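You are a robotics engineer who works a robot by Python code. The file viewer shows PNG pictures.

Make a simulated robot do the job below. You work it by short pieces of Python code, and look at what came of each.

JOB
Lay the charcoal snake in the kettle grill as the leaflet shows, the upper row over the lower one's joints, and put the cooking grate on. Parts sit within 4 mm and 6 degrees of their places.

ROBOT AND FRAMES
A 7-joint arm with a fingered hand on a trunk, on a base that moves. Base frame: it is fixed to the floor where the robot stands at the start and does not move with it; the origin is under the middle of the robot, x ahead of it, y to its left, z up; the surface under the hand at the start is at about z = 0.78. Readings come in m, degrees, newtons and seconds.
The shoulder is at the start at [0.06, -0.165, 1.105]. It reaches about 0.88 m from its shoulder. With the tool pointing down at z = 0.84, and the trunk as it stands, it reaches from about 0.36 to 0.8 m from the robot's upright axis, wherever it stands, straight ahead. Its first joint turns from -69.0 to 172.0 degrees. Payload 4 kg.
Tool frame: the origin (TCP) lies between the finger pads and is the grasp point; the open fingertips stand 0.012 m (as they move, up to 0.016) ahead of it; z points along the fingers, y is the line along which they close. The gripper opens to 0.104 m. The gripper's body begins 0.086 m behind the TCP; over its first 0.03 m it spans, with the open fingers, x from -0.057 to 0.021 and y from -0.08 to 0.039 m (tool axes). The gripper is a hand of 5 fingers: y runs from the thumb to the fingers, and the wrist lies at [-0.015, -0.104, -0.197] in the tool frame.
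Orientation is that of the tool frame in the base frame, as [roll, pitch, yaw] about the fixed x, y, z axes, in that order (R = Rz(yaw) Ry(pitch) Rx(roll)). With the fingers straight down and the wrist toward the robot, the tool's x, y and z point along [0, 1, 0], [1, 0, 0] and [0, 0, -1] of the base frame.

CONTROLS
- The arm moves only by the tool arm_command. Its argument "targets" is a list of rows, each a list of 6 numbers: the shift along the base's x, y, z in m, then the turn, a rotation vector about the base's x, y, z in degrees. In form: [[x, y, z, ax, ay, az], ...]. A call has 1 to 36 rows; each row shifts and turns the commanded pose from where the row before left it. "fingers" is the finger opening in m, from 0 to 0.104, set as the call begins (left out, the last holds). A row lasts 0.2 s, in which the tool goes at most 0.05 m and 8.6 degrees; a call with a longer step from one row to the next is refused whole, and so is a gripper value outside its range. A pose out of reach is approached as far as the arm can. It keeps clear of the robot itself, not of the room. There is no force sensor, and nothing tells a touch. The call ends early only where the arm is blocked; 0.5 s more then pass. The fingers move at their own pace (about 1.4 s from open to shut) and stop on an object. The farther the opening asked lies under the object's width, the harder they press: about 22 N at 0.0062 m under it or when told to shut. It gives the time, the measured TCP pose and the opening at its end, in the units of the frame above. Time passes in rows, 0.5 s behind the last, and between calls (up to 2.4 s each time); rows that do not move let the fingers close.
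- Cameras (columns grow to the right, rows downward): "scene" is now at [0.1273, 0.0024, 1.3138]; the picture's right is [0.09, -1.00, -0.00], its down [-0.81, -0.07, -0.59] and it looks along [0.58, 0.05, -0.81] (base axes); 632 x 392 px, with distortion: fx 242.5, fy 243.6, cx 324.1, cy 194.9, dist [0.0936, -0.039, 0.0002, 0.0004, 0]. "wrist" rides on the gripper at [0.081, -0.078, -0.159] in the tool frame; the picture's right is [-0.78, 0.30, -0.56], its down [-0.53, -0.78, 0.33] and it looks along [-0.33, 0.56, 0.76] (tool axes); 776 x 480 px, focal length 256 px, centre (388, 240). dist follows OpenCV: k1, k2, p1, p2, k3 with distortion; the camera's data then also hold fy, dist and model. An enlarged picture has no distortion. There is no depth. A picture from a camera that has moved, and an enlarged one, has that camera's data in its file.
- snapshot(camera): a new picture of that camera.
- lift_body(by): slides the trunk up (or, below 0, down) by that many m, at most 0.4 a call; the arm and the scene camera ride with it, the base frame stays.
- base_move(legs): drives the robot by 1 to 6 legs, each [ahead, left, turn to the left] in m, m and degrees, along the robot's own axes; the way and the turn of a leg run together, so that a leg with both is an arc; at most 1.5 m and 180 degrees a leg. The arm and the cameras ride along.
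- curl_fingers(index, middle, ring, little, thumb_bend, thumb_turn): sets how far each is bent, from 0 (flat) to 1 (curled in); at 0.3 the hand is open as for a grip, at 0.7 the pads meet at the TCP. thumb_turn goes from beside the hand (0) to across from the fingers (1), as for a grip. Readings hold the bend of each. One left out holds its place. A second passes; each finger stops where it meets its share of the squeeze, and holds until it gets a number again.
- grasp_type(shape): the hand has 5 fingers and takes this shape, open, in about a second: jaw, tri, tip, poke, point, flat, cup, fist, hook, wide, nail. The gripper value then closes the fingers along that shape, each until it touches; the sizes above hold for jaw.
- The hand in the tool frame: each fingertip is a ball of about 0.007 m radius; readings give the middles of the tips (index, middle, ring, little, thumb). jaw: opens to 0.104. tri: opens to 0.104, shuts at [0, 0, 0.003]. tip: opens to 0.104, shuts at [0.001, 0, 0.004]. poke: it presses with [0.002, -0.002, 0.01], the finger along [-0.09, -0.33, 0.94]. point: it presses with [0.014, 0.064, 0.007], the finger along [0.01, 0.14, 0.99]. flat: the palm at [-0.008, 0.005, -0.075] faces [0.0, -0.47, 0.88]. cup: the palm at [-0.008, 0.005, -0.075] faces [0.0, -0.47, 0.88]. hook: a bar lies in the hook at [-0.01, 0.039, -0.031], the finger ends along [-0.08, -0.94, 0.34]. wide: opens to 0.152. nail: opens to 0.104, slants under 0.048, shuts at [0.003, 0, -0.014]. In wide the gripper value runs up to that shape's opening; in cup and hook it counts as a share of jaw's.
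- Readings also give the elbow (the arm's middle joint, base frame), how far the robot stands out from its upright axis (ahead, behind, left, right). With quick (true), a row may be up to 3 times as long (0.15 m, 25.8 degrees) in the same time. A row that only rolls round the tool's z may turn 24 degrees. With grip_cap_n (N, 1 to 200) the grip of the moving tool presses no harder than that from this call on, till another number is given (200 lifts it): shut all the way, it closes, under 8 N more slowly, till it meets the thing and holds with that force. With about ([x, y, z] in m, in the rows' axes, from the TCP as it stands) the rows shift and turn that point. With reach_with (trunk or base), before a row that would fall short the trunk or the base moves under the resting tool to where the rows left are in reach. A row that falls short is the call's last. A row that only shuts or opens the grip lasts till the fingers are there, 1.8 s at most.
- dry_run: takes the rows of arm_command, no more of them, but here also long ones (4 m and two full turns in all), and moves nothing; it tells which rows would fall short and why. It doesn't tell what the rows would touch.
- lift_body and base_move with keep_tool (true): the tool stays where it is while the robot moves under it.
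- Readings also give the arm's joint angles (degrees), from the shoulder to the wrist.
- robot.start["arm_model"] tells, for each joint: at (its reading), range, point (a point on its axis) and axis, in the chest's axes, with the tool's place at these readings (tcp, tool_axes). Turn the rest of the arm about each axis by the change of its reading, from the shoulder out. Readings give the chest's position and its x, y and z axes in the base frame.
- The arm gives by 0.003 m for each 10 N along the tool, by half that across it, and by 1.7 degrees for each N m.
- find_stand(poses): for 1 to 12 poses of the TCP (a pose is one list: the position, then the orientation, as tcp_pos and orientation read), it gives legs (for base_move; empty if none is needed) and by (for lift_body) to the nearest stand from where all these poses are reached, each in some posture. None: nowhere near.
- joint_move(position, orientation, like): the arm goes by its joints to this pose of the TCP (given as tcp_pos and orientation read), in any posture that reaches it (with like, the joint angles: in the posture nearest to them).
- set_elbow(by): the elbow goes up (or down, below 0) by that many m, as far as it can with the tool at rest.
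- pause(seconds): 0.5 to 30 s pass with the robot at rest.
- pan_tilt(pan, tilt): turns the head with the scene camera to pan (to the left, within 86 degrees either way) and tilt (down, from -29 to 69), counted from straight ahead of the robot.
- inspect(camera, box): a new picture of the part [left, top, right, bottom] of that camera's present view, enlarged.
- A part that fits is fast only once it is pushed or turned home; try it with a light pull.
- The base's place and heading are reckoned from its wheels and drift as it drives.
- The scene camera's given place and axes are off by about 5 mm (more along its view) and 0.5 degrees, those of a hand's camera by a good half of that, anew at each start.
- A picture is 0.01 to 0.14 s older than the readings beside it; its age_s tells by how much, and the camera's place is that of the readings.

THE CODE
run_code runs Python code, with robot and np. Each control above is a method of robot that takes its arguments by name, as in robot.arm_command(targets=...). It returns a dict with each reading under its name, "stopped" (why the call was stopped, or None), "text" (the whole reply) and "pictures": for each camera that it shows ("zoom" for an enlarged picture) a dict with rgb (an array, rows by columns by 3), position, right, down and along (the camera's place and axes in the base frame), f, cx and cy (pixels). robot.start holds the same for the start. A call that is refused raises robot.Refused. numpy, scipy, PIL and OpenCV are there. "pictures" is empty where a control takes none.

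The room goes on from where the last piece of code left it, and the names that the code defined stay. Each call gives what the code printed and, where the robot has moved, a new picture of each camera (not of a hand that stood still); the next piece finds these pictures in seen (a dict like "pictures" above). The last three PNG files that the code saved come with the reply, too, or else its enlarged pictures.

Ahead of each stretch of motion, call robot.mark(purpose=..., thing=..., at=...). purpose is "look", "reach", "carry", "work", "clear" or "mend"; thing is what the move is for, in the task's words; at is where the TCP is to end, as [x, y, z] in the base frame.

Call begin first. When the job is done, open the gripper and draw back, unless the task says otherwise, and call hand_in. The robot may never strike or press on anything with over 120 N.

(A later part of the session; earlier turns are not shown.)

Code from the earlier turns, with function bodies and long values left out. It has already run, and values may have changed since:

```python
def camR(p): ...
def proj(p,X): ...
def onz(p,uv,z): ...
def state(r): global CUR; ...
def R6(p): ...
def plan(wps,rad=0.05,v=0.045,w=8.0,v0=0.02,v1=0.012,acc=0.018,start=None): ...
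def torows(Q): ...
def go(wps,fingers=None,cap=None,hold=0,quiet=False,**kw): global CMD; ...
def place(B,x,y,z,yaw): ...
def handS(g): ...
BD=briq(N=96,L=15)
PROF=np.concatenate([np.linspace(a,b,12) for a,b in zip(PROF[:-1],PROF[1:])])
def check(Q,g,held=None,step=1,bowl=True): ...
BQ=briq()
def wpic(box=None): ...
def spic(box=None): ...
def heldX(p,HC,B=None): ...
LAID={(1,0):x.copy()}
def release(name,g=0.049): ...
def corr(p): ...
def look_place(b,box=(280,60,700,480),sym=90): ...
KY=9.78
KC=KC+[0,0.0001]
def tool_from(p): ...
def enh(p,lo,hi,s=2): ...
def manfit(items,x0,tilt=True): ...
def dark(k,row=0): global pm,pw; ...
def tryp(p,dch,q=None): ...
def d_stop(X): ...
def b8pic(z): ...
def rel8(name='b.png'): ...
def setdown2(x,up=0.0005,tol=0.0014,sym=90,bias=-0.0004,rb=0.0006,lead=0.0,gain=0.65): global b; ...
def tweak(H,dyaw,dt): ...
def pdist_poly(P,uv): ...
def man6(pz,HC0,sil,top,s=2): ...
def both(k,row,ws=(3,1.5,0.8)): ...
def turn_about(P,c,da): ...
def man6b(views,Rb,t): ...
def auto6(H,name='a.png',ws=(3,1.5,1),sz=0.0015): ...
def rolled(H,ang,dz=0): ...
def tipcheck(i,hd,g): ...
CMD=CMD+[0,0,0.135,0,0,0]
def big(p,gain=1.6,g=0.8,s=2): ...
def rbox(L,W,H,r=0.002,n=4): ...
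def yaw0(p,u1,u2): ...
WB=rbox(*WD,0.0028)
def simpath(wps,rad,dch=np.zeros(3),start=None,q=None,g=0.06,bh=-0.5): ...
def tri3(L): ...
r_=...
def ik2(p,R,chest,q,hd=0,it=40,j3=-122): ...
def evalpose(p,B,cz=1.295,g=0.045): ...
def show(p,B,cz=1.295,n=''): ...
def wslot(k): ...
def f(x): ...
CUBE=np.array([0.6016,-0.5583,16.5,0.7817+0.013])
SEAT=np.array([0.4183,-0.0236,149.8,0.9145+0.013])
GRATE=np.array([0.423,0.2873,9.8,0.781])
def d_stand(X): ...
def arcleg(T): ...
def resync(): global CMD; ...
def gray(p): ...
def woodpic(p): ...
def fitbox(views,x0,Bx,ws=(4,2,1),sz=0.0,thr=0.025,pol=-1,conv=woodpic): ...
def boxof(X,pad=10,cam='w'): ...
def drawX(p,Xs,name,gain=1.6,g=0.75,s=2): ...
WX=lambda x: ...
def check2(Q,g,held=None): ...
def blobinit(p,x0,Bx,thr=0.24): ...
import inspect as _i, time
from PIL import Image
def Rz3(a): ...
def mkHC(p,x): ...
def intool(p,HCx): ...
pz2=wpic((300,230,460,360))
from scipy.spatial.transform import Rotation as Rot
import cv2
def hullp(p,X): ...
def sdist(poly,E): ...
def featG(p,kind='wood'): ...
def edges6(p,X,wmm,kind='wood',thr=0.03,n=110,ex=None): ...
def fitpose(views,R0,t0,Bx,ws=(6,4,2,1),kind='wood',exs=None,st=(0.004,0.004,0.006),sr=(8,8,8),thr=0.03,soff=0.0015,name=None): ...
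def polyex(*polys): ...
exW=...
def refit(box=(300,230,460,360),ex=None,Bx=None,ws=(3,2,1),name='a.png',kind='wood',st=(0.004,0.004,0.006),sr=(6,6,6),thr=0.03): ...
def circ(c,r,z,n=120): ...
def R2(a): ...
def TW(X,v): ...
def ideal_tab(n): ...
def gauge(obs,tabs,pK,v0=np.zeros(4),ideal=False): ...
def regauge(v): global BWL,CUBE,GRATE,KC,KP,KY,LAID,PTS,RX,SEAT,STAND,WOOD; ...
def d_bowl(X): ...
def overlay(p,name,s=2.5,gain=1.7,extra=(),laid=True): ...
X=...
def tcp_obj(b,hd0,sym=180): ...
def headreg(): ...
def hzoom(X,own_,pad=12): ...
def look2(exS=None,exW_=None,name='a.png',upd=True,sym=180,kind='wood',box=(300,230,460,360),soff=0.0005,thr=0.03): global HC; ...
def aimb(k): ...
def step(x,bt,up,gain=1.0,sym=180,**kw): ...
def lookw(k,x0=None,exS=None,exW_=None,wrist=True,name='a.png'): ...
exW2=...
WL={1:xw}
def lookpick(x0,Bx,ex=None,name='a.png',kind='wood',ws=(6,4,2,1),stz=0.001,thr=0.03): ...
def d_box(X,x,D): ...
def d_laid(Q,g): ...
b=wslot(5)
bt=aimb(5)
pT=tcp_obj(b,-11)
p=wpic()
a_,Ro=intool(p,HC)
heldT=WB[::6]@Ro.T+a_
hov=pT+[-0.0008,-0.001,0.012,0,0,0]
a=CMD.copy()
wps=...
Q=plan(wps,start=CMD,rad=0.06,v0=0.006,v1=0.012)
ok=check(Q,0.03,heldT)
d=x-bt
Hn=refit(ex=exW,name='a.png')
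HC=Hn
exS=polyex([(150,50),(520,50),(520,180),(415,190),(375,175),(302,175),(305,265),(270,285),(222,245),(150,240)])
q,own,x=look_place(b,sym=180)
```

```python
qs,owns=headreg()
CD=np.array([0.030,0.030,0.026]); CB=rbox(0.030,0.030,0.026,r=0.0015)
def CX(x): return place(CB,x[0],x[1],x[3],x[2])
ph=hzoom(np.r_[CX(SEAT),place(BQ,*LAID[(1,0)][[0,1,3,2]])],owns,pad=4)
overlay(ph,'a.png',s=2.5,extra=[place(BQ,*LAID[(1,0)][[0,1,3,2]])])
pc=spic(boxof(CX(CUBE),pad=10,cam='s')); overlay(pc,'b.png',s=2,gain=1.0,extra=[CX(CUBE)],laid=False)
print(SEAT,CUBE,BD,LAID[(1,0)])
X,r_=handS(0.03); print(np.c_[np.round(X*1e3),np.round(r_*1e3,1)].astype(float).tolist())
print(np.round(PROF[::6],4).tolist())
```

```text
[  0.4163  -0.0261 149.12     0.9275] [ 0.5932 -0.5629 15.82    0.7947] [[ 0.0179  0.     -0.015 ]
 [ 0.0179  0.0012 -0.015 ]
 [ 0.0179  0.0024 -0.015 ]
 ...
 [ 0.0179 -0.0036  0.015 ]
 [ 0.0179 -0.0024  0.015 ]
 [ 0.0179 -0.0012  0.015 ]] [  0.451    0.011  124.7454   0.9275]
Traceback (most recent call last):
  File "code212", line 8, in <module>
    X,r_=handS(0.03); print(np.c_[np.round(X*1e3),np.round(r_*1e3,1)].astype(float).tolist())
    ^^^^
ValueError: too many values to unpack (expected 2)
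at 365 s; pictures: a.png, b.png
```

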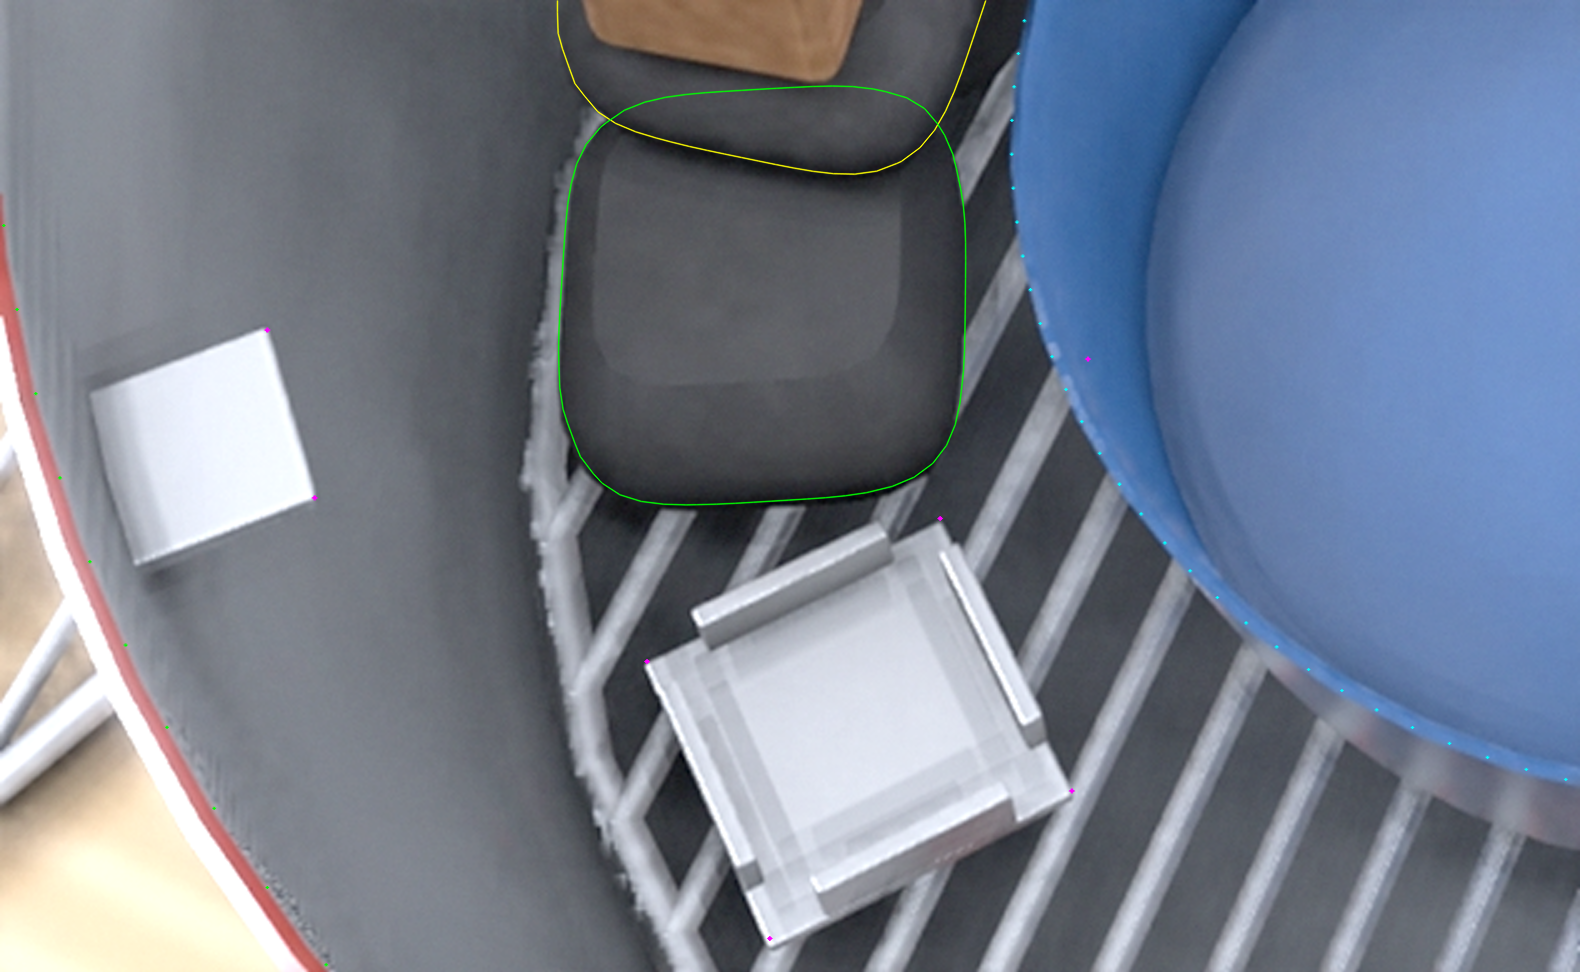

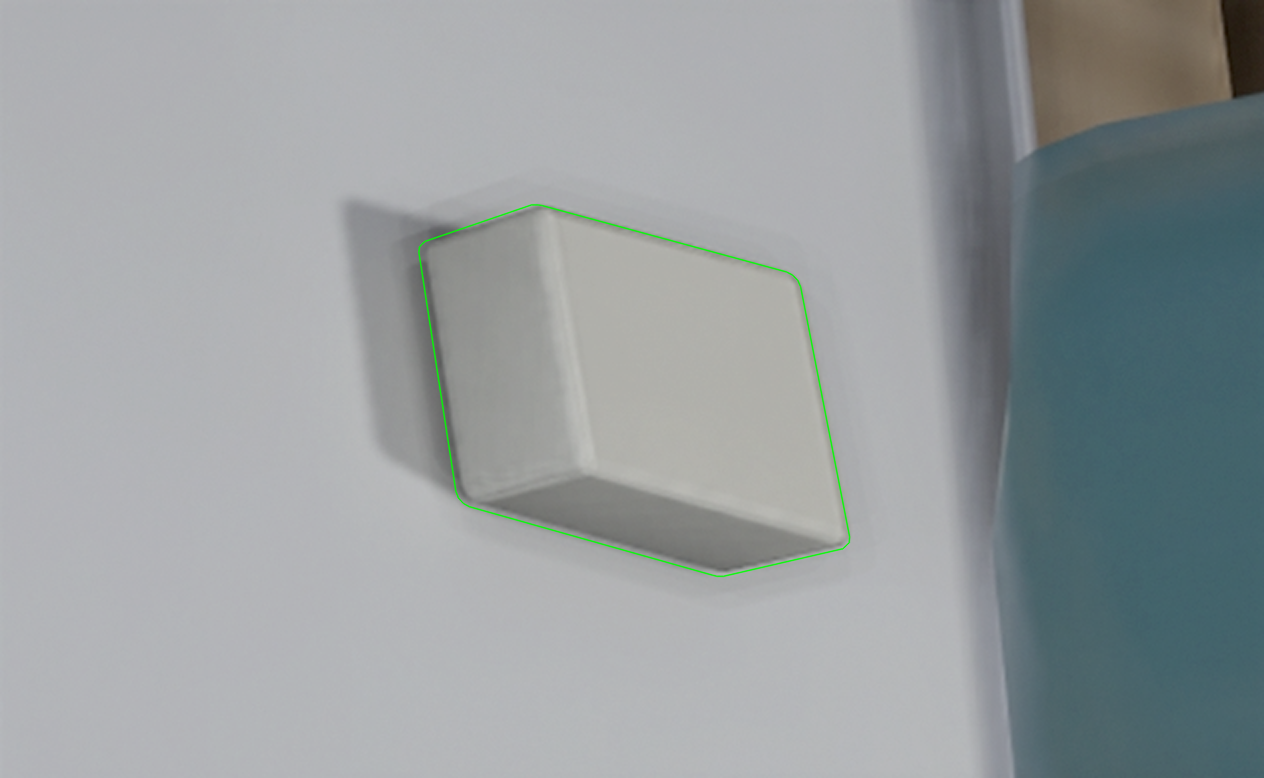

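```python
S=handS(0.03); S=np.array(S); print(S.shape)
for s in S: print(np.round(s*1e3,0).astype(int).tolist(),end=' ')
print()
print(np.round(PROF[::6],4).tolist())
zs=np.unique(np.round(BD[:,2],4)); print([(round(z*1e3,1),round(BD[abs(BD[:,2]-z)<1e-4,0].max()*1e3,1)) for z in zs])
```

```text
(75, 4)
[8, 22, 4, 8] [8, 24, 0, 8] [8, 26, -3, 8] [8, 28, -7, 8] [8, 30, -10, 8] [8, 30, -10, 8] [8, 32, -16, 9] [8, 35, -22, 9] [8, 38, -28, 9] [8, 40, -34, 10] [8, 40, -34, 10] [8, 36, -45, 11] [8, 32, -56, 12] [8, 28, -67, 13] [8, 24, -78, 14] [-10, 22, 4, 8] [-10, 24, 0, 8] [-10, 26, -3, 8] [-10, 28, -7, 8] [-10, 30, -10, 8] [-10, 30, -10, 8] [-10, 32, -16, 9] [-10, 35, -22, 9] [-10, 38, -28, 9] [-10, 40, -34, 10] [-10, 40, -34, 10] [-10, 36, -45, 11] [-10, 32, -56, 12] [-10, 28, -67, 13] [-10, 24, -78, 14] [0, -22, 4, 8] [0, -24, 0, 8] [0, -26, -3, 9] [0, -28, -6, 9] [0, -30, -9, 9] [0, -32, -13, 10] [0, -34, -16, 10] [0, -36, -19, 10] [0, -36, -19, 10] [0, -38, -26, 11] [0, -39, -34, 12] [0, -40, -41, 12] [0, -41, -48, 13] [0, -41, -48, 15] [0, -34, -63, 18] [0, -26, -78, 20] [-27, 17, -37, 10] [-26, 8, -40, 10] [-26, -2, -42, 9] [-41, 16, -48, 10] [-40, 7, -50, 10] [-38, -2, -52, 9] [-27, 17, -37, 10] [-27, 19, -51, 11] [-27, 22, -64, 13] [-27, 24, -78, 14] [-41, 16, -48, 10] [-42, 17, -59, 11] [-43, 17, -71, 13] [-44, 18, -82, 14] [-35, 12, -88, 22] [-35, -7, -99, 23] [-35, -26, -111, 23] [-35, -45, -122, 24] [-2, 12, -88, 22] [-2, -7, -99, 23] [-2, -26, -111, 23] [-2, -45, -122, 24] [-15, -56, -133, 40] [-15, -75, -158, 45] [-15, -104, -197, 62] [87, -88, -172, 31] [70, -88, -172, 14] [45, -88, -172, 14] [20, -88, -172, 14] 
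[[0.0, 0.825], [0.0382, 0.8305], [0.07, 0.835], [0.0973, 0.8514], [0.12, 0.865], [0.1369, 0.8868], [0.151, 0.905], [0.1619, 0.935], [0.171, 0.96], [0.1775, 0.9818], [0.183, 1.0], [0.1852, 1.0196]]
[(np.float64(-15.0), np.float64(17.9)), (np.float64(-12.9), np.float64(20.2)), (np.float64(-10.7), np.float64(21.8)), (np.float64(-8.6), np.float64(22.8)), (np.float64(-6.4), np.float64(23.3)), (np.float64(-4.3), np.float64(23.6)), (np.float64(-2.1), np.float64(23.7)), (np.float64(0.0), np.float64(23.7)), (np.float64(2.1), np.float64(23.7)), (np.float64(4.3), np.float64(23.6)), (np.float64(6.4), np.float64(23.3)), (np.float64(8.6), np.float64(22.8)), (np.float64(10.7), np.float64(21.8)), (np.float64(12.9), np.float64(20.2)), (np.float64(15.0), np.float64(17.9))]
at 365 s; pictures: none, as the robot has not moved
```

```python
def toolray(p,uv):
    t0,Rt=tool_from(p); R=camR(p); d=R.T@np.r_[(uv[0]-p['cx'])/p['f'],(uv[1]-p['cy'])/p['f'],1]
    return Rt.T@(p['position']-t0), Rt.T@d
def onx(p,uv,x):
    o,d=toolray(p,uv); return o+d*(x-o[0])/d[0]
print(onx(pz2,(407,58),0.0175)*1e3, 'thumb IP',onx(pz2,(369,341),0.0095)*1e3)
pf=wpic((340,170,480,290))
print(CUR['fingertips'])
im=np.clip(255*(pf['rgb']/255.*2)**0.7,0,255).astype(np.uint8)
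t0,Rt=tool_from(pf)
S=np.array(handS(0.046))
for s in S[:15]:
    X=t0+Rt@s[:3]; u=proj(pf,X[None])[0]; d=(X-pf['position'])@pf['along']
    cv2.circle(im,tuple(np.round(u).astype(int)),int(s[3]*pf['f']/d),(0,255,0),1)
Image.fromarray(im).resize((1552,960)).save('a.png')
im=np.clip(255*(pz2['rgb']/255.*1.5)**0.8,0,255).astype(np.uint8); t0,Rt=tool_from(pz2)
for s in np.r_[np.array(handS(0.028))[:10],np.array(handS(0.028))[30:40]]:
    X=t0+Rt@s[:3]; u=proj(pz2,X[None])[0]; d=(X-pz2['position'])@pz2['along']
    cv2.circle(im,tuple(np.round(u).astype(int)),int(s[3]*pz2['f']/d),(0,255,0),1)
Image.fromarray(im).resize((1552,960)).save('b.png')
```

```text
[17.5    25.6702 -9.7736] thumb IP [  9.5    -32.5886 -18.911 ]
[[0.008, 0.0311, 0.0042], [-0.0089, 0.0294, 0.0038], [-0.0252, -0.0079, -0.0557], [-0.0361, -0.0075, -0.0618], [0.0002, -0.0317, 0.0027]]
at 365 s; pictures: a.png, b.png
```

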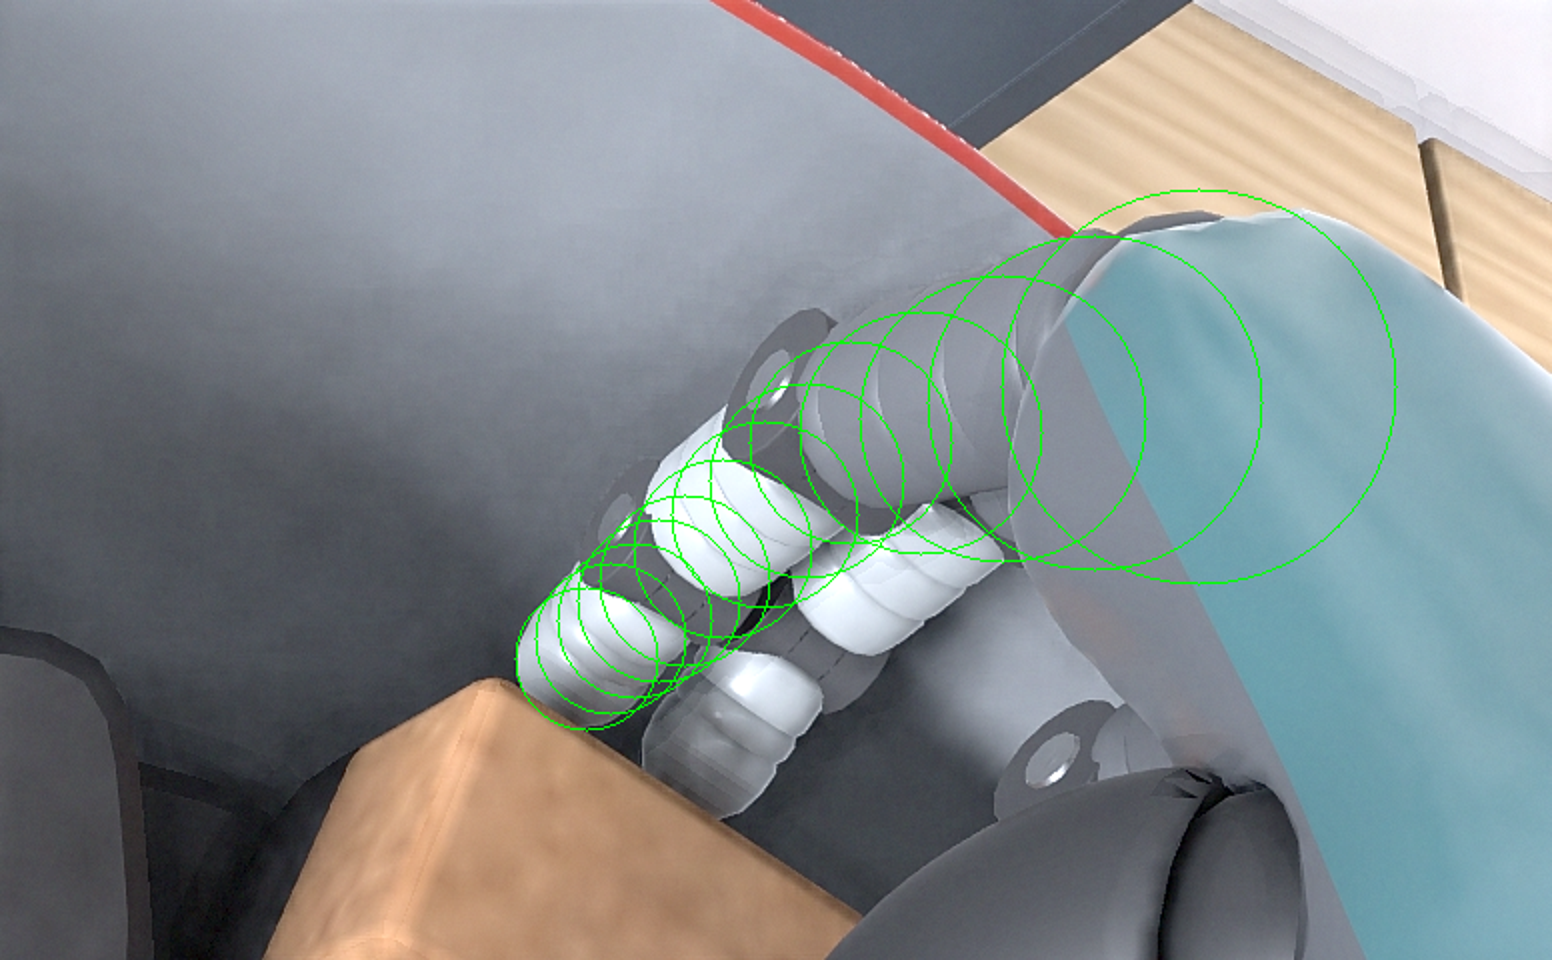

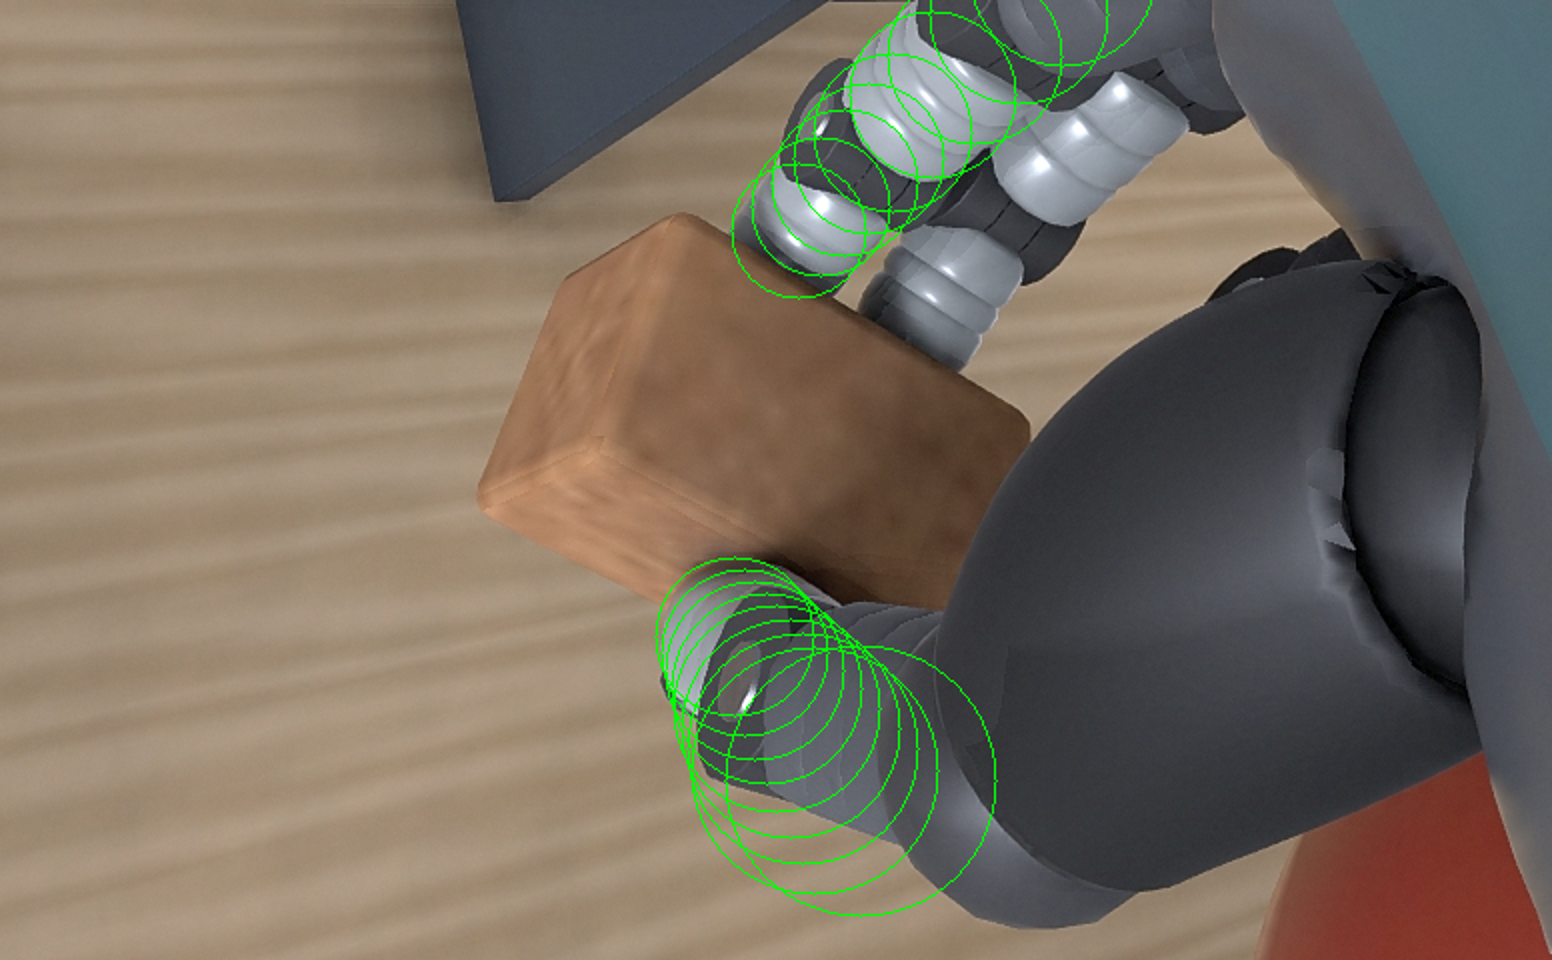

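```python
from scipy.spatial import cKDTree
B1X=place(BD,*LAID[(1,0)][[0,1,3,2]]); U1X=place(BD,*LAID[(1,1)][[0,1,3,2]]); print(B1X.shape)
# dense top as well
g_=np.arange(-0.017,0.0171,0.001); top=np.array([[i,j,0.015] for i in g_ for j in g_ if abs(i/0.0179)**4+abs(j/0.0179)**4<1])
B1T=cKDTree(np.r_[B1X,place(top,*LAID[(1,0)][[0,1,3,2]])])
eu=np.r_[np.cos(np.radians(SEAT[2])),np.sin(np.radians(SEAT[2])),0]; ew=np.r_[eu[1],-eu[0],0]; ez=np.r_[0,0,1.]
def idx_clear(xo,dz,h,inc=30,wop=0):
    c=np.r_[SEAT[:2],0.9145+h+0.026-dz]+xo*eu+(0.021+wop)*ew
    pts=[c+s*(np.sin(np.radians(inc))*ew+np.cos(np.radians(inc))*ez) for s in np.linspace(0,0.016,6)]
    return (B1T.query(pts)[0]-np.linspace(0.007,0.008,6)).min()*1e3
for h in (0.0,0.002,0.004,0.006):
    print('h',h)
    for dz in (0.005,0.007,0.009):
        print('  dz',dz,[ (int(xo*1e3),round(idx_clear(xo,dz,h),1),round(idx_clear(xo,dz,h,20),1)) for xo in (0,0.004,0.006,0.008,0.010)])
```

```text
(1440, 3)
h 0.0
  dz 0.005 [(0, np.float64(-0.9), np.float64(-0.1)), (4, np.float64(0.5), np.float64(1.5)), (6, np.float64(1.2), np.float64(2.3)), (8, np.float64(1.9), np.float64(3.1)), (10, np.float64(2.6), np.float64(3.9))]
  dz 0.007 [(0, np.float64(-2.0), np.float64(-0.7)), (4, np.float64(-0.6), np.float64(0.7)), (6, np.float64(0.1), np.float64(1.5)), (8, np.float64(0.9), np.float64(2.2)), (10, np.float64(1.7), np.float64(3.1))]
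  dz 0.009 [(0, np.float64(-3.0), np.float64(-1.5)), (4, np.float64(-1.5), np.float64(0.1)), (6, np.float64(-0.9), np.float64(0.8)), (8, np.float64(-0.2), np.float64(1.6)), (10, np.float64(0.6), np.float64(2.4))]
h 0.002
  dz 0.005 [(0, np.float64(0.2), np.float64(0.8)), (4, np.float64(1.5), np.float64(2.3)), (6, np.float64(2.2), np.float64(3.0)), (8, np.float64(2.9), np.float64(3.8)), (10, np.float64(3.7), np.float64(4.5))]
  dz 0.007 [(0, np.float64(-0.9), np.float64(-0.1)), (4, np.float64(0.5), np.float64(1.5)), (6, np.float64(1.2), np.float64(2.3)), (8, np.float64(1.9), np.float64(3.1)), (10, np.float64(2.6), np.float64(3.9))]
  dz 0.009 [(0, np.float64(-2.0), np.float64(-0.7)), (4, np.float64(-0.6), np.float64(0.7)), (6, np.float64(0.1), np.float64(1.5)), (8, np.float64(0.9), np.float64(2.2)), (10, np.float64(1.7), np.float64(3.1))]
h 0.004
  dz 0.005 [(0, np.float64(1.1), np.float64(1.4)), (4, np.float64(2.6), np.float64(2.9)), (6, np.float64(3.3), np.float64(3.7)), (8, np.float64(4.0), np.float64(4.5)), (10, np.float64(4.7), np.float64(5.4))]
  dz 0.007 [(0, np.float64(0.2), np.float64(0.8)), (4, np.float64(1.5), np.float64(2.3)), (6, np.float64(2.2), np.float64(3.0)), (8, np.float64(2.9), np.float64(3.8)), (10, np.float64(3.7), np.float64(4.5))]
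  dz 0.009 [(0, np.float64(-0.9), np.float64(-0.1)), (4, np.float64(0.5), np.float64(1.5)), (6, np.float64(1.2), np.float64(2.3)), (8, np.float64(1.9), np.float64(3.1)), (10, np.float64(2.6), np.float64(3.9))]
h 0.006
  dz 0.005 [(0, np.float64(2.2), np.float64(2.3)), (4, np.float64(3.6), np.float64(3.8)), (6, np.float64(4.2), np.float64(4.5)), (8, np.float64(5.0), np.float64(5.3)), (10, np.float64(5.7), np.float64(6.1))]
  dz 0.007 [(0, np.float64(1.1), np.float64(1.4)), (4, np.float64(2.6), np.float64(2.9)), (6, np.float64(3.3), np.float64(3.7)), (8, np.float64(4.0), np.float64(4.5)), (10, np.float64(4.7), np.float64(5.4))]
  dz 0.009 [(0, np.float64(0.2), np.float64(0.8)), (4, np.float64(1.5), np.float64(2.3)), (6, np.float64(2.2), np.float64(3.0)), (8, np.float64(2.9), np.float64(3.8)), (10, np.float64(3.7), np.float64(4.5))]
at 365 s; pictures: none, as the robot has not moved
```

```python
t0=time.time(); B=tuple(CUR['robot x, y, heading'])
o=evalpose(np.r_[CUBE[:2],0.803,15.8,0,0],B,1.29); print(o,time.time()-t0)
show(np.r_[CUBE[:2],0.803,15.8,0,0],B,1.29,'cube 16'); show(np.r_[CUBE[:2],0.803,-74.2,0,0],B,1.29,'cube -74')
show(np.r_[CUBE[:2],1.1,15.8,0,0],B,1.29,'cube 16 up'); show(np.r_[CUBE[:2],1.1,-74.2,0,0],B,1.29,'cube -74 up')
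pS=np.r_[SEAT[:2]+0.007*eu[:2],0.942,SEAT[2]-90,0,0]; print(pS)
show(pS,B,1.29,'seat here')
def ori(p):
    return [float(v) for v in Rot.from_matrix(R6(p)).as_euler('xyz',degrees=True)]
def P6(p): return [float(v) for v in p[:3]]+ori(p)
pG0=np.r_[GRATE[:2],0.79,KY-90,0,0]; pG1=np.r_[KC,1.03,KY-90,0,0]
up=np.r_[0,0,0.15,0,0,0]
print(robot.find_stand(poses=[P6(pS),P6(pS+up)])['text'])
print(robot.find_stand(poses=[P6(pG0),P6(pG0+2*up),P6(pG1),P6(pG1+up/2)])['text'])
print(robot.find_stand(poses=[P6(pS),P6(pS+up),P6(pG0),P6(pG0+2*up),P6(pG1),P6(pG1+up/2)])['text'])
```

```text
(np.float64(0.0482132829249986), np.float64(0.25570682645340476), np.float64(0.20606234149684438), np.float64(0.0), array([ 111.2972,  134.9501, -147.    ,  108.6463, -143.3257,   20.4327, -152.5378])) 0.020888328552246094
   cube 16 ik 48 arm 256 hand 206 margin 0 [ 111.  135. -147.  109. -143.   20. -153.]
   cube -74 ik 0 arm 150 hand 137 margin 21 [  59.   86. -120.  113. -143.   72.  -15.]
   cube 16 up ik 18 arm 256 hand 284 margin 0 [ 118.  145.  -93.  133. -102.   78. -172.]
   cube -74 up ik 49 arm 256 hand 260 margin 0 [ 106.  118.  -99.  139. -123.  115.  -61.]
[ 0.4103 -0.0225  0.942  59.12    0.      0.    ]
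   seat here ik 0 arm 62 hand 12 margin 12 [  88.   19. -121.  130. -152.   73.  -75.]
legs: []
by: 0.0
legs: [[0.15, 0.3, 0.0]]
by: -0.1
legs: [[0.075, 0.375, 0.0]]
by: -0.1
at 365 s; pictures: scene, wrist
```

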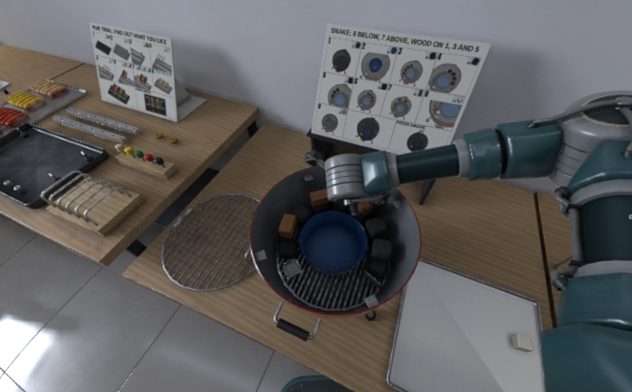

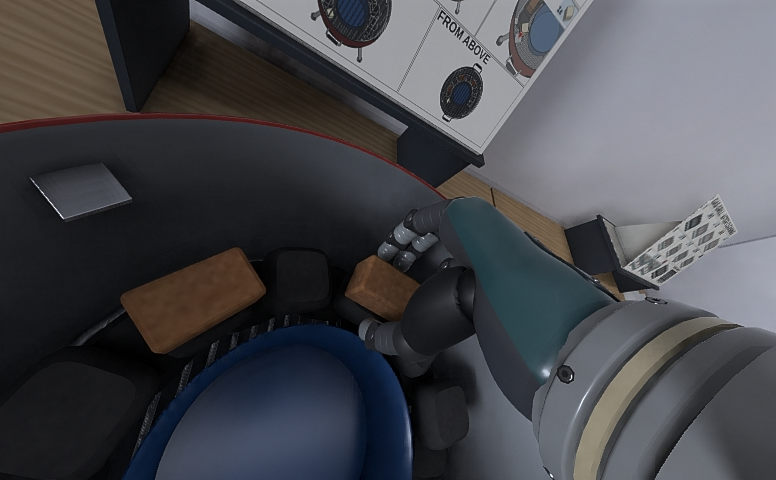

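```python
for cz in (1.29,1.35,1.41):
    print(cz)
    show(np.r_[CUBE[:2],0.803,-74.2,0,0],B,cz,'cube')
    show(np.r_[CUBE[:2],0.87,-74.2,0,0],B,cz,'cube hover')
    for z in (0.942,1.0,1.07): show(np.r_[pS[:2],z,pS[3],0,0],B,cz,'seat %.2f'%z)
    show(np.r_[0.47,-0.09,1.07,35,0,0],B,cz,'mid')
    show(np.r_[0.47,-0.06,1.03,50,0,0],B,cz,'mid2')
a=CMD.copy(); pC=np.r_[CUBE[:2],0.803,-74.2,0,0]
wps=[a+[-0.001,0,0.04,0,0,0],np.r_[0.625,-0.14,1.09,-18,0,0],np.r_[0.67,-0.36,1.085,-48,0,0],np.r_[0.63,-0.51,0.95,-68,0,0],pC+[0,0,0.06,0,0,0]]
Q=plan(wps,start=CMD,rad=0.05); ok=check(Q,0.047,None); d_laid(Q[:6],0.047)
wps2=wps+[pC,pC+[0,0,0.04,0,0,0],np.r_[0.64,-0.47,0.97,-58,0,0],np.r_[0.62,-0.28,1.10,-20,0,0],np.r_[0.47,-0.08,1.07,35,0,0],np.r_[pS[:2]+[0.005,-0.012],1.0,56,0,0],pS]
rows=torows(np.array([CMD]+wps2)); print(robot.dry_run(targets=rows)['text'][:600])
```

```text
1.29
   cube ik 0 arm 150 hand 137 margin 21 [  59.   86. -120.  113. -143.   72.  -15.]
   cube hover ik 0 arm 150 hand 136 margin 21 [  69.   97. -120.  123. -141.   80.  -25.]
   seat 0.94 ik 0 arm 62 hand 12 margin 12 [  88.   19. -121.  130. -152.   73.  -75.]
   seat 1.00 ik 0 arm 117 hand 20 margin 9 [ 101.   18. -121.  135. -142.   70.  -71.]
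   seat 1.07 ik 0 arm 186 hand 49 margin 6 [ 120.   17. -120.  138. -127.   61.  -70.]
   mid ik 0 arm 187 hand 106 margin 1 [ 117.   28. -121.  143. -125.   77.  -59.]
   mid2 ik 0 arm 155 hand 95 margin 6 [ 106.   31. -121.  138. -137.   70.  -74.]
1.35
   cube ik 0 arm 150 hand 137 margin 20 [  52.   77. -121.  103. -144.   66.   -9.]
   cube hover ik 0 arm 150 hand 136 margin 21 [  60.   87. -120.  114. -143.   73.  -16.]
   seat 0.94 ik 0 arm 62 hand 12 margin 2 [  77.   20. -122.  124. -162.   72.  -78.]
   seat 1.00 ik 0 arm 117 hand 20 margin 11 [  88.   19. -121.  130. -153.   73.  -75.]
   seat 1.07 ik 0 arm 186 hand 49 margin 9 [ 104.   18. -121.  135. -140.   69.  -71.]
   mid ik 0 arm 187 hand 106 margin 3 [ 101.   29. -121.  141. -138.   83.  -59.]
   mid2 ik 0 arm 155 hand 95 margin 9 [  93.   31. -121.  135. -149.   73.  -75.]
1.41
   cube ik 0 arm 150 hand 137 margin 21 [  45.   67. -121.   91. -143.   60.   -5.]
   cube hover ik 0 arm 150 hand 136 margin 20 [  52.   78. -121.  104. -144.   67.  -10.]
   seat 0.94 ik 41 arm 62 hand 12 margin 0 [  70.   19. -125.  115. -164.   68.  -76.]
   seat 1.00 ik 0 arm 117 hand 20 margin 2 [  77.   20. -122.  123. -162.   72.  -78.]
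   seat 1.07 ik 0 arm 186 hand 49 margin 13 [  90.   19. -121.  131. -151.   73.  -74.]
   mid ik 0 arm 187 hand 106 margin 8 [  88.   30. -122.  136. -151.   85.  -61.]
   mid2 ik 0 arm 155 hand 95 margin 5 [  81.   31. -121.  129. -159.   72.  -77.]
rows 17 ik 0 hand 18 arm 136 held 1000 bowl 18 | every row is in reach | q [  70.   95. -122.  122. -141.   80.  -24.]
   laid wood 7 briq 13
would fall short: row 10 (row 10: joint 4 at its end (1 is at the shoulder); short by 0.181 m and 39.0 degrees; another posture of the arm reaches the last pose; with reach_with the robot looks for a place from which the rows are in reach)
fingertips at the last pose, as now bent (base frame): [[0.418, 0.011, 0.937], [0.433, 0.0, 0.937], [0.427, -0.041, 0.997], [0.436, -0.046, 1.003], [0.394, -0.048, 0.937]]
at 365 s; pictures: scene, wrist
```

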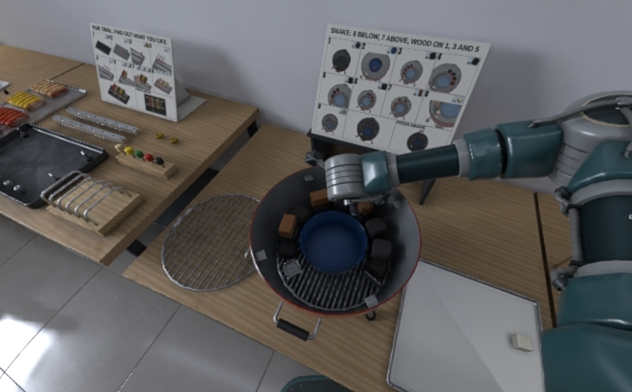

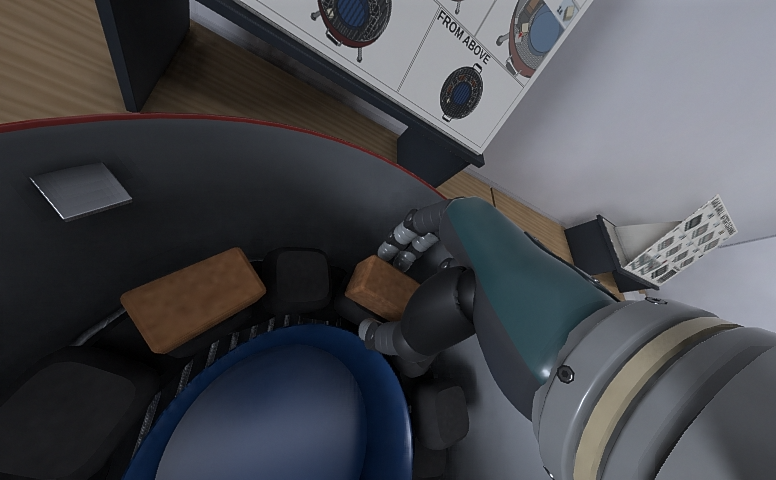

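```python
pS=np.r_[SEAT[:2]+0.0068*eu[:2],0.942,SEAT[2]-90,0,6]; pC=np.r_[CUBE[:2],0.803,-74.2,0,6]
wps2=wps+[pC,pC+[0,0,0.04,0,0,0],np.r_[0.65,-0.47,0.97,-58,0,6],np.r_[0.64,-0.27,1.10,-28,0,6],np.r_[0.53,0.0,1.09,20,0,6],np.r_[0.435,-0.01,1.06,52,0,6],np.r_[pS[:2]+[0.004,-0.004],1.0,59,0,6],pS]
rows=torows(np.array([CMD]+wps2)); print(robot.dry_run(targets=rows)['text'][:400])
for w_ in wps2[-5:]: show(w_,B,1.29)
def edge_d(x,y): return (0.2418-0.171*(y-0.0638)-x)/np.hypot(1,0.171)
res=[]
t0=time.time()
PS=[pS,pS+[0,0,0.13,0,0,0]]; PG=[pG0,pG0+[0,0,0.28,0,0,0],pG1,pG1+[0,0,0.05,0,0,0]]
for x_ in np.arange(-0.15,0.13,0.05):
  for y_ in np.arange(-0.15,0.26,0.08):
    if edge_d(x_,y_)<0.12: continue
    for h_ in (0,15,30,45,60):
      for cz in (1.2,1.295):
        m=[]
        for p_ in PG+PS:
            o=evalpose(p_,(x_,y_,h_),cz); m.append(o[3] if o[0]<0.002 and o[1]>0.02 else -1)
            if m[-1]<3 and len(m)<=4: break
        if len(m)==6: res.append((min(m[:4]),min(m[4:]),x_,y_,h_,cz))
print(time.time()-t0)
for r_ in sorted(res,key=lambda r:-min(r[0],r[1]))[:10]: print(np.round(r_,3))
print()
for r_ in sorted(res,key=lambda r:-r[0])[:10]: print(np.round(r_,3))
```

```text
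every row is in reach
fingertips at the last pose, as now bent (base frame): [[0.418, 0.011, 0.938], [0.432, 0.0, 0.936], [0.432, -0.044, 0.994], [0.442, -0.05, 0.999], [0.393, -0.048, 0.937]]
    ik 0 arm 211 hand 53 margin 6 [ 119.   68. -121.  138. -117.  100.  -48.]
    ik 0 arm 225 hand 81 margin 21 [ 119.   21. -121.  123. -115.   71.  -56.]
    ik 0 arm 180 hand 55 margin 10 [ 114.   22. -120.  134. -130.   61.  -67.]
    ik 0 arm 119 hand 26 margin 8 [  99.   25. -120.  136. -145.   65.  -72.]
    ik 0 arm 65 hand 19 margin 9 [  86.   24. -120.  131. -155.   67.  -75.]
18.684075117111206
[ 3.828  2.46   0.     0.01  30.     1.295]
[ 3.536 -1.    -0.15   0.09  15.     1.2  ]
[ 3.918 -1.    -0.15   0.09  30.     1.2  ]
[10.714 -1.    -0.15   0.09  30.     1.295]
[ 4.65  -1.    -0.15   0.09  45.     1.295]
[ 8.974 -1.    -0.15   0.17  15.     1.2  ]
[13.739 -1.    -0.15   0.17  15.     1.295]
[ 4.255 -1.    -0.15   0.17  30.     1.2  ]
[11.747 -1.    -0.15   0.17  30.     1.295]
[ 5.427 -1.    -0.15   0.17  45.     1.295]

[18.677 -1.    -0.05   0.25   0.     1.295]
[17.937 -1.     0.     0.25   0.     1.295]
[15.529 -1.    -0.1    0.25   0.     1.2  ]
[15.405 -1.    -0.1    0.25   0.     1.295]
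[15.329 -1.    -0.05   0.25   0.     1.2  ]
[15.297 -1.    -0.1    0.25  15.     1.295]
[14.943 -1.    -0.1    0.17  15.     1.295]
[14.926 -1.    -0.15   0.25  15.     1.295]
[14.573 -1.    -0.05   0.25  15.     1.295]
[14.137 -1.     0.05   0.25   0.     1.295]
at 365 s; pictures: scene, wrist
```

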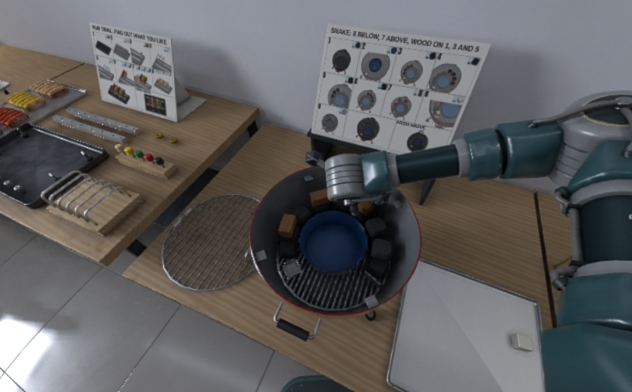

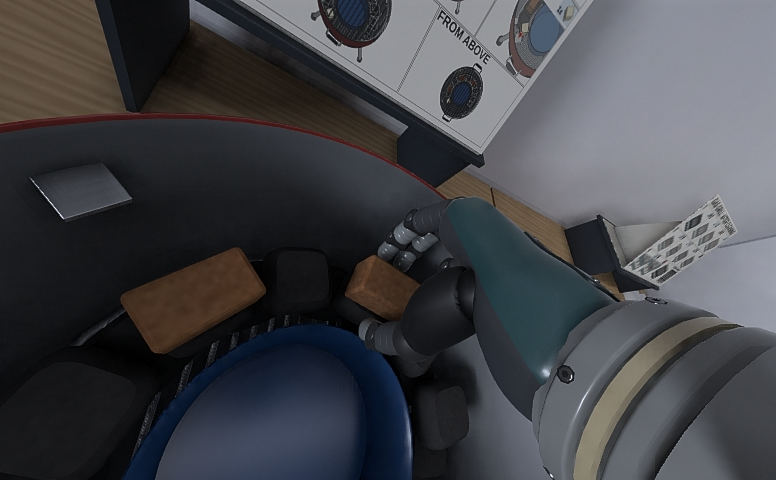

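```python
pC=np.r_[CUBE[:2]+0.0068*np.r_[np.cos(np.radians(15.8)),np.sin(np.radians(15.8))],0.8045,-74.2,0,6]
wps=[a+[-0.001,0,0.04,0,0,0],np.r_[0.625,-0.14,1.09,-18,0,0],np.r_[0.675,-0.36,1.085,-48,0,3],np.r_[0.635,-0.51,0.95,-68,0,6],pC+[0,0,0.05,0,0,0]]
Q=plan(wps,start=CMD,rad=0.05); ok=check(Q,0.047,None); d_laid(Q[:6],0.047)
if ok:
    robot.mark(purpose='reach',thing='white lighter cube',at=[float(v) for v in pC[:3]])
    r=go(wps,rad=0.05)
    r=state(robot.grasp_type(shape='tip')); print(CUR['finger_gap'],CUR['fingertips'],CUR['bend'],CUR['clock'])
    p=wpic((290,210,450,340)); overlay(p,'a.png',s=2,gain=1.0,extra=[CX(CUBE)],laid=False)
    WL[5]=lookw(5,wrist=False,name='b.png')
```

```text
rows 17 ik 0 hand 18 arm 139 held 1000 bowl 18 | every row is in reach | q [  68.   95. -123.  122. -148.   77.  -16.]
   laid wood 7 briq 13
at [  0.6009  -0.5591   0.8514 -74.2397   0.398    5.7001] err mm [ 1.1  1.9 -3.1] [-0.   0.4 -0.3] gap 0.0465 q [81.1, 93.4, -135.9, 122.0, -147.6, 79.0, -15.4] elb [0.4758, -0.6793, 1.2793] t 369.1
0.1039 [[-0.0001, 0.0584, 0.0021], [-0.0085, -0.0037, -0.0451], [-0.0249, -0.0075, -0.0546], [-0.0361, -0.0075, -0.0618], [0.0, -0.0593, 0.0016]] [0.3, 0.92, 0.95, 0.96, 0.3, 0.98] 370.0
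fitpose [-1.2  1.1  0.9 -0.   2.1 -0.7] n [110] med [0.15]
wood 5 radial -1.4, along snake -0.9, yaw -0.7, z 0.9 tilt 2.1
at 370 s; pictures: scene, wrist, a.png, b.png
```

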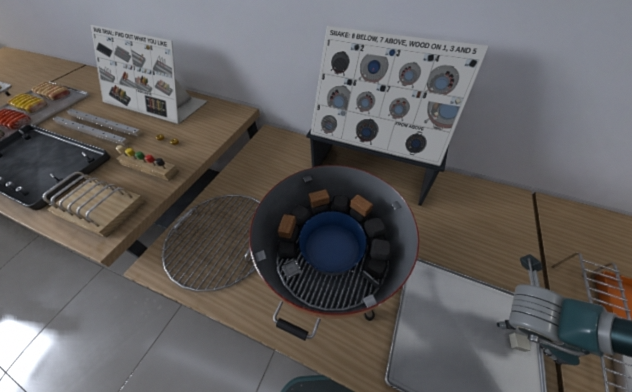

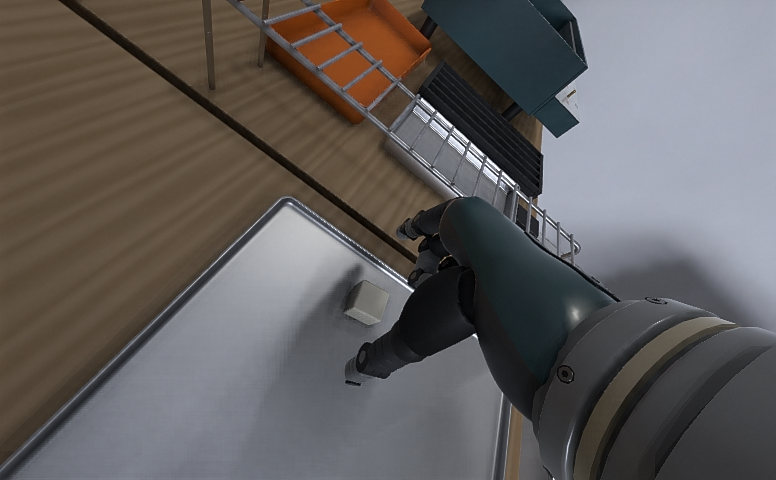

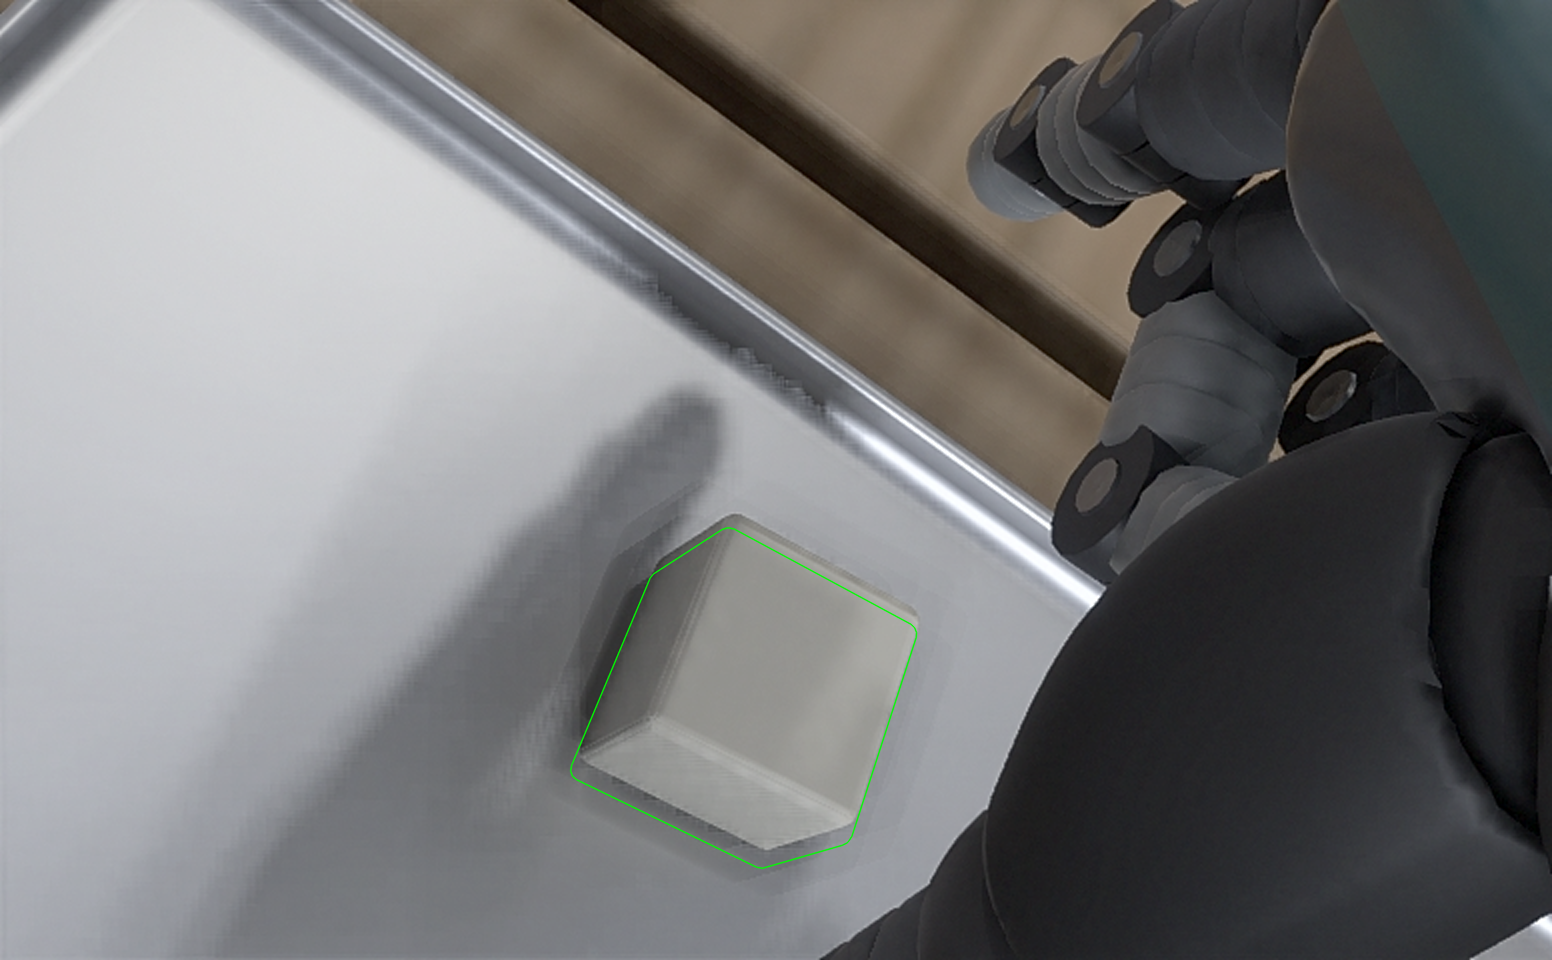

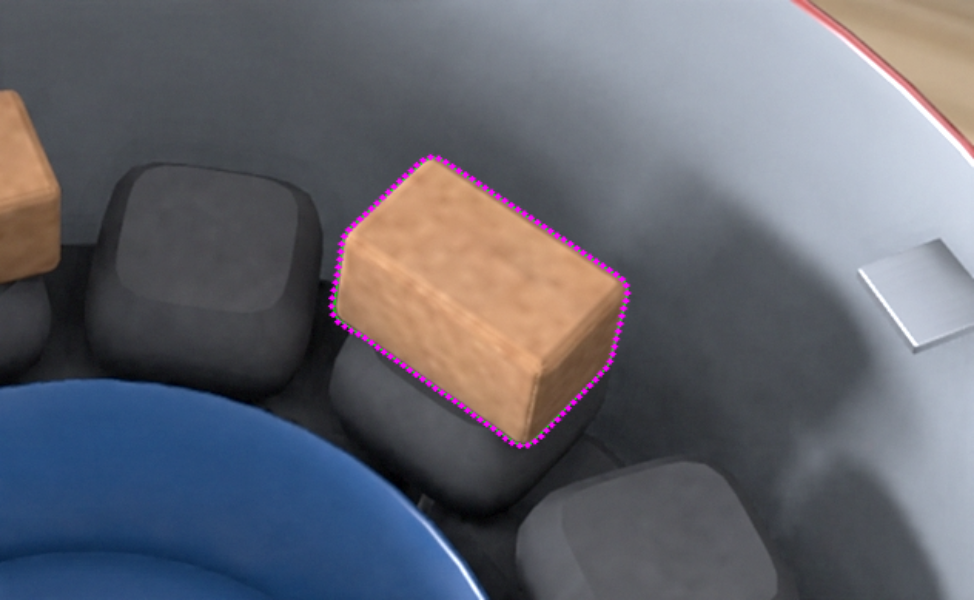

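```python
def featG(p,kind='wood'):
    I=cv2.GaussianBlur(p['rgb'].astype(np.float32),(0,0),0.9)
    if kind=='wood': return np.clip(np.log((I[...,0]+3)/(I[...,1]+3)),0,0.5)
    if kind=='white': return np.log(I.mean(2)+5)
    if kind=='lin': return I.mean(2)/255
    if kind=='cream': return np.clip(np.log((I[...,0]+I[...,1]+20)/(2*I[...,2]+20)),-0.06,0.08)*3
pw_=wpic((325,265,410,335)); ph=spic(boxof(CX(CUBE),pad=8,cam='s'))
exH=polyex([(0,0),(632,0),(632,175),(0,130)])
R_,t_=fitpose([pw_],Rz3(CUBE[2]),CUBE[[0,1,3]],CB,ws=(4,2,1),name='a.png',st=(0.006,0.006,0.003),sr=(0.3,0.3,6),kind='cream',thr=0.03)
print(t_,np.degrees(np.arctan2(R_[1,0],R_[0,0])),tool_from(pw_)[0])
overlay(ph,'b.png',s=2,gain=1.0,extra=[CB@R_.T+t_],laid=False)
p0=spic()
for z in (0.85,0.9,0.95): print(z,onz(p0,(581,258),z),onz(p0,(597,335),z))
```

```text
fitpose [ 0.3 -2.8 -1.3  0.1 -0.  -0. ] n [105] med [0.04]
[ 0.5936 -0.5657  0.7934] 15.786864401341866 [ 0.6012 -0.5571  0.8534]
0.85 [[ 0.8702 -0.6525  0.85  ]] [[ 0.6727 -0.682   0.85  ]]
0.9 [[ 0.8236 -0.6196  0.9   ]] [[ 0.6412 -0.6469  0.9   ]]
0.95 [[ 0.777  -0.5868  0.95  ]] [[ 0.6098 -0.6118  0.95  ]]
at 370 s; pictures: a.png, b.png
```

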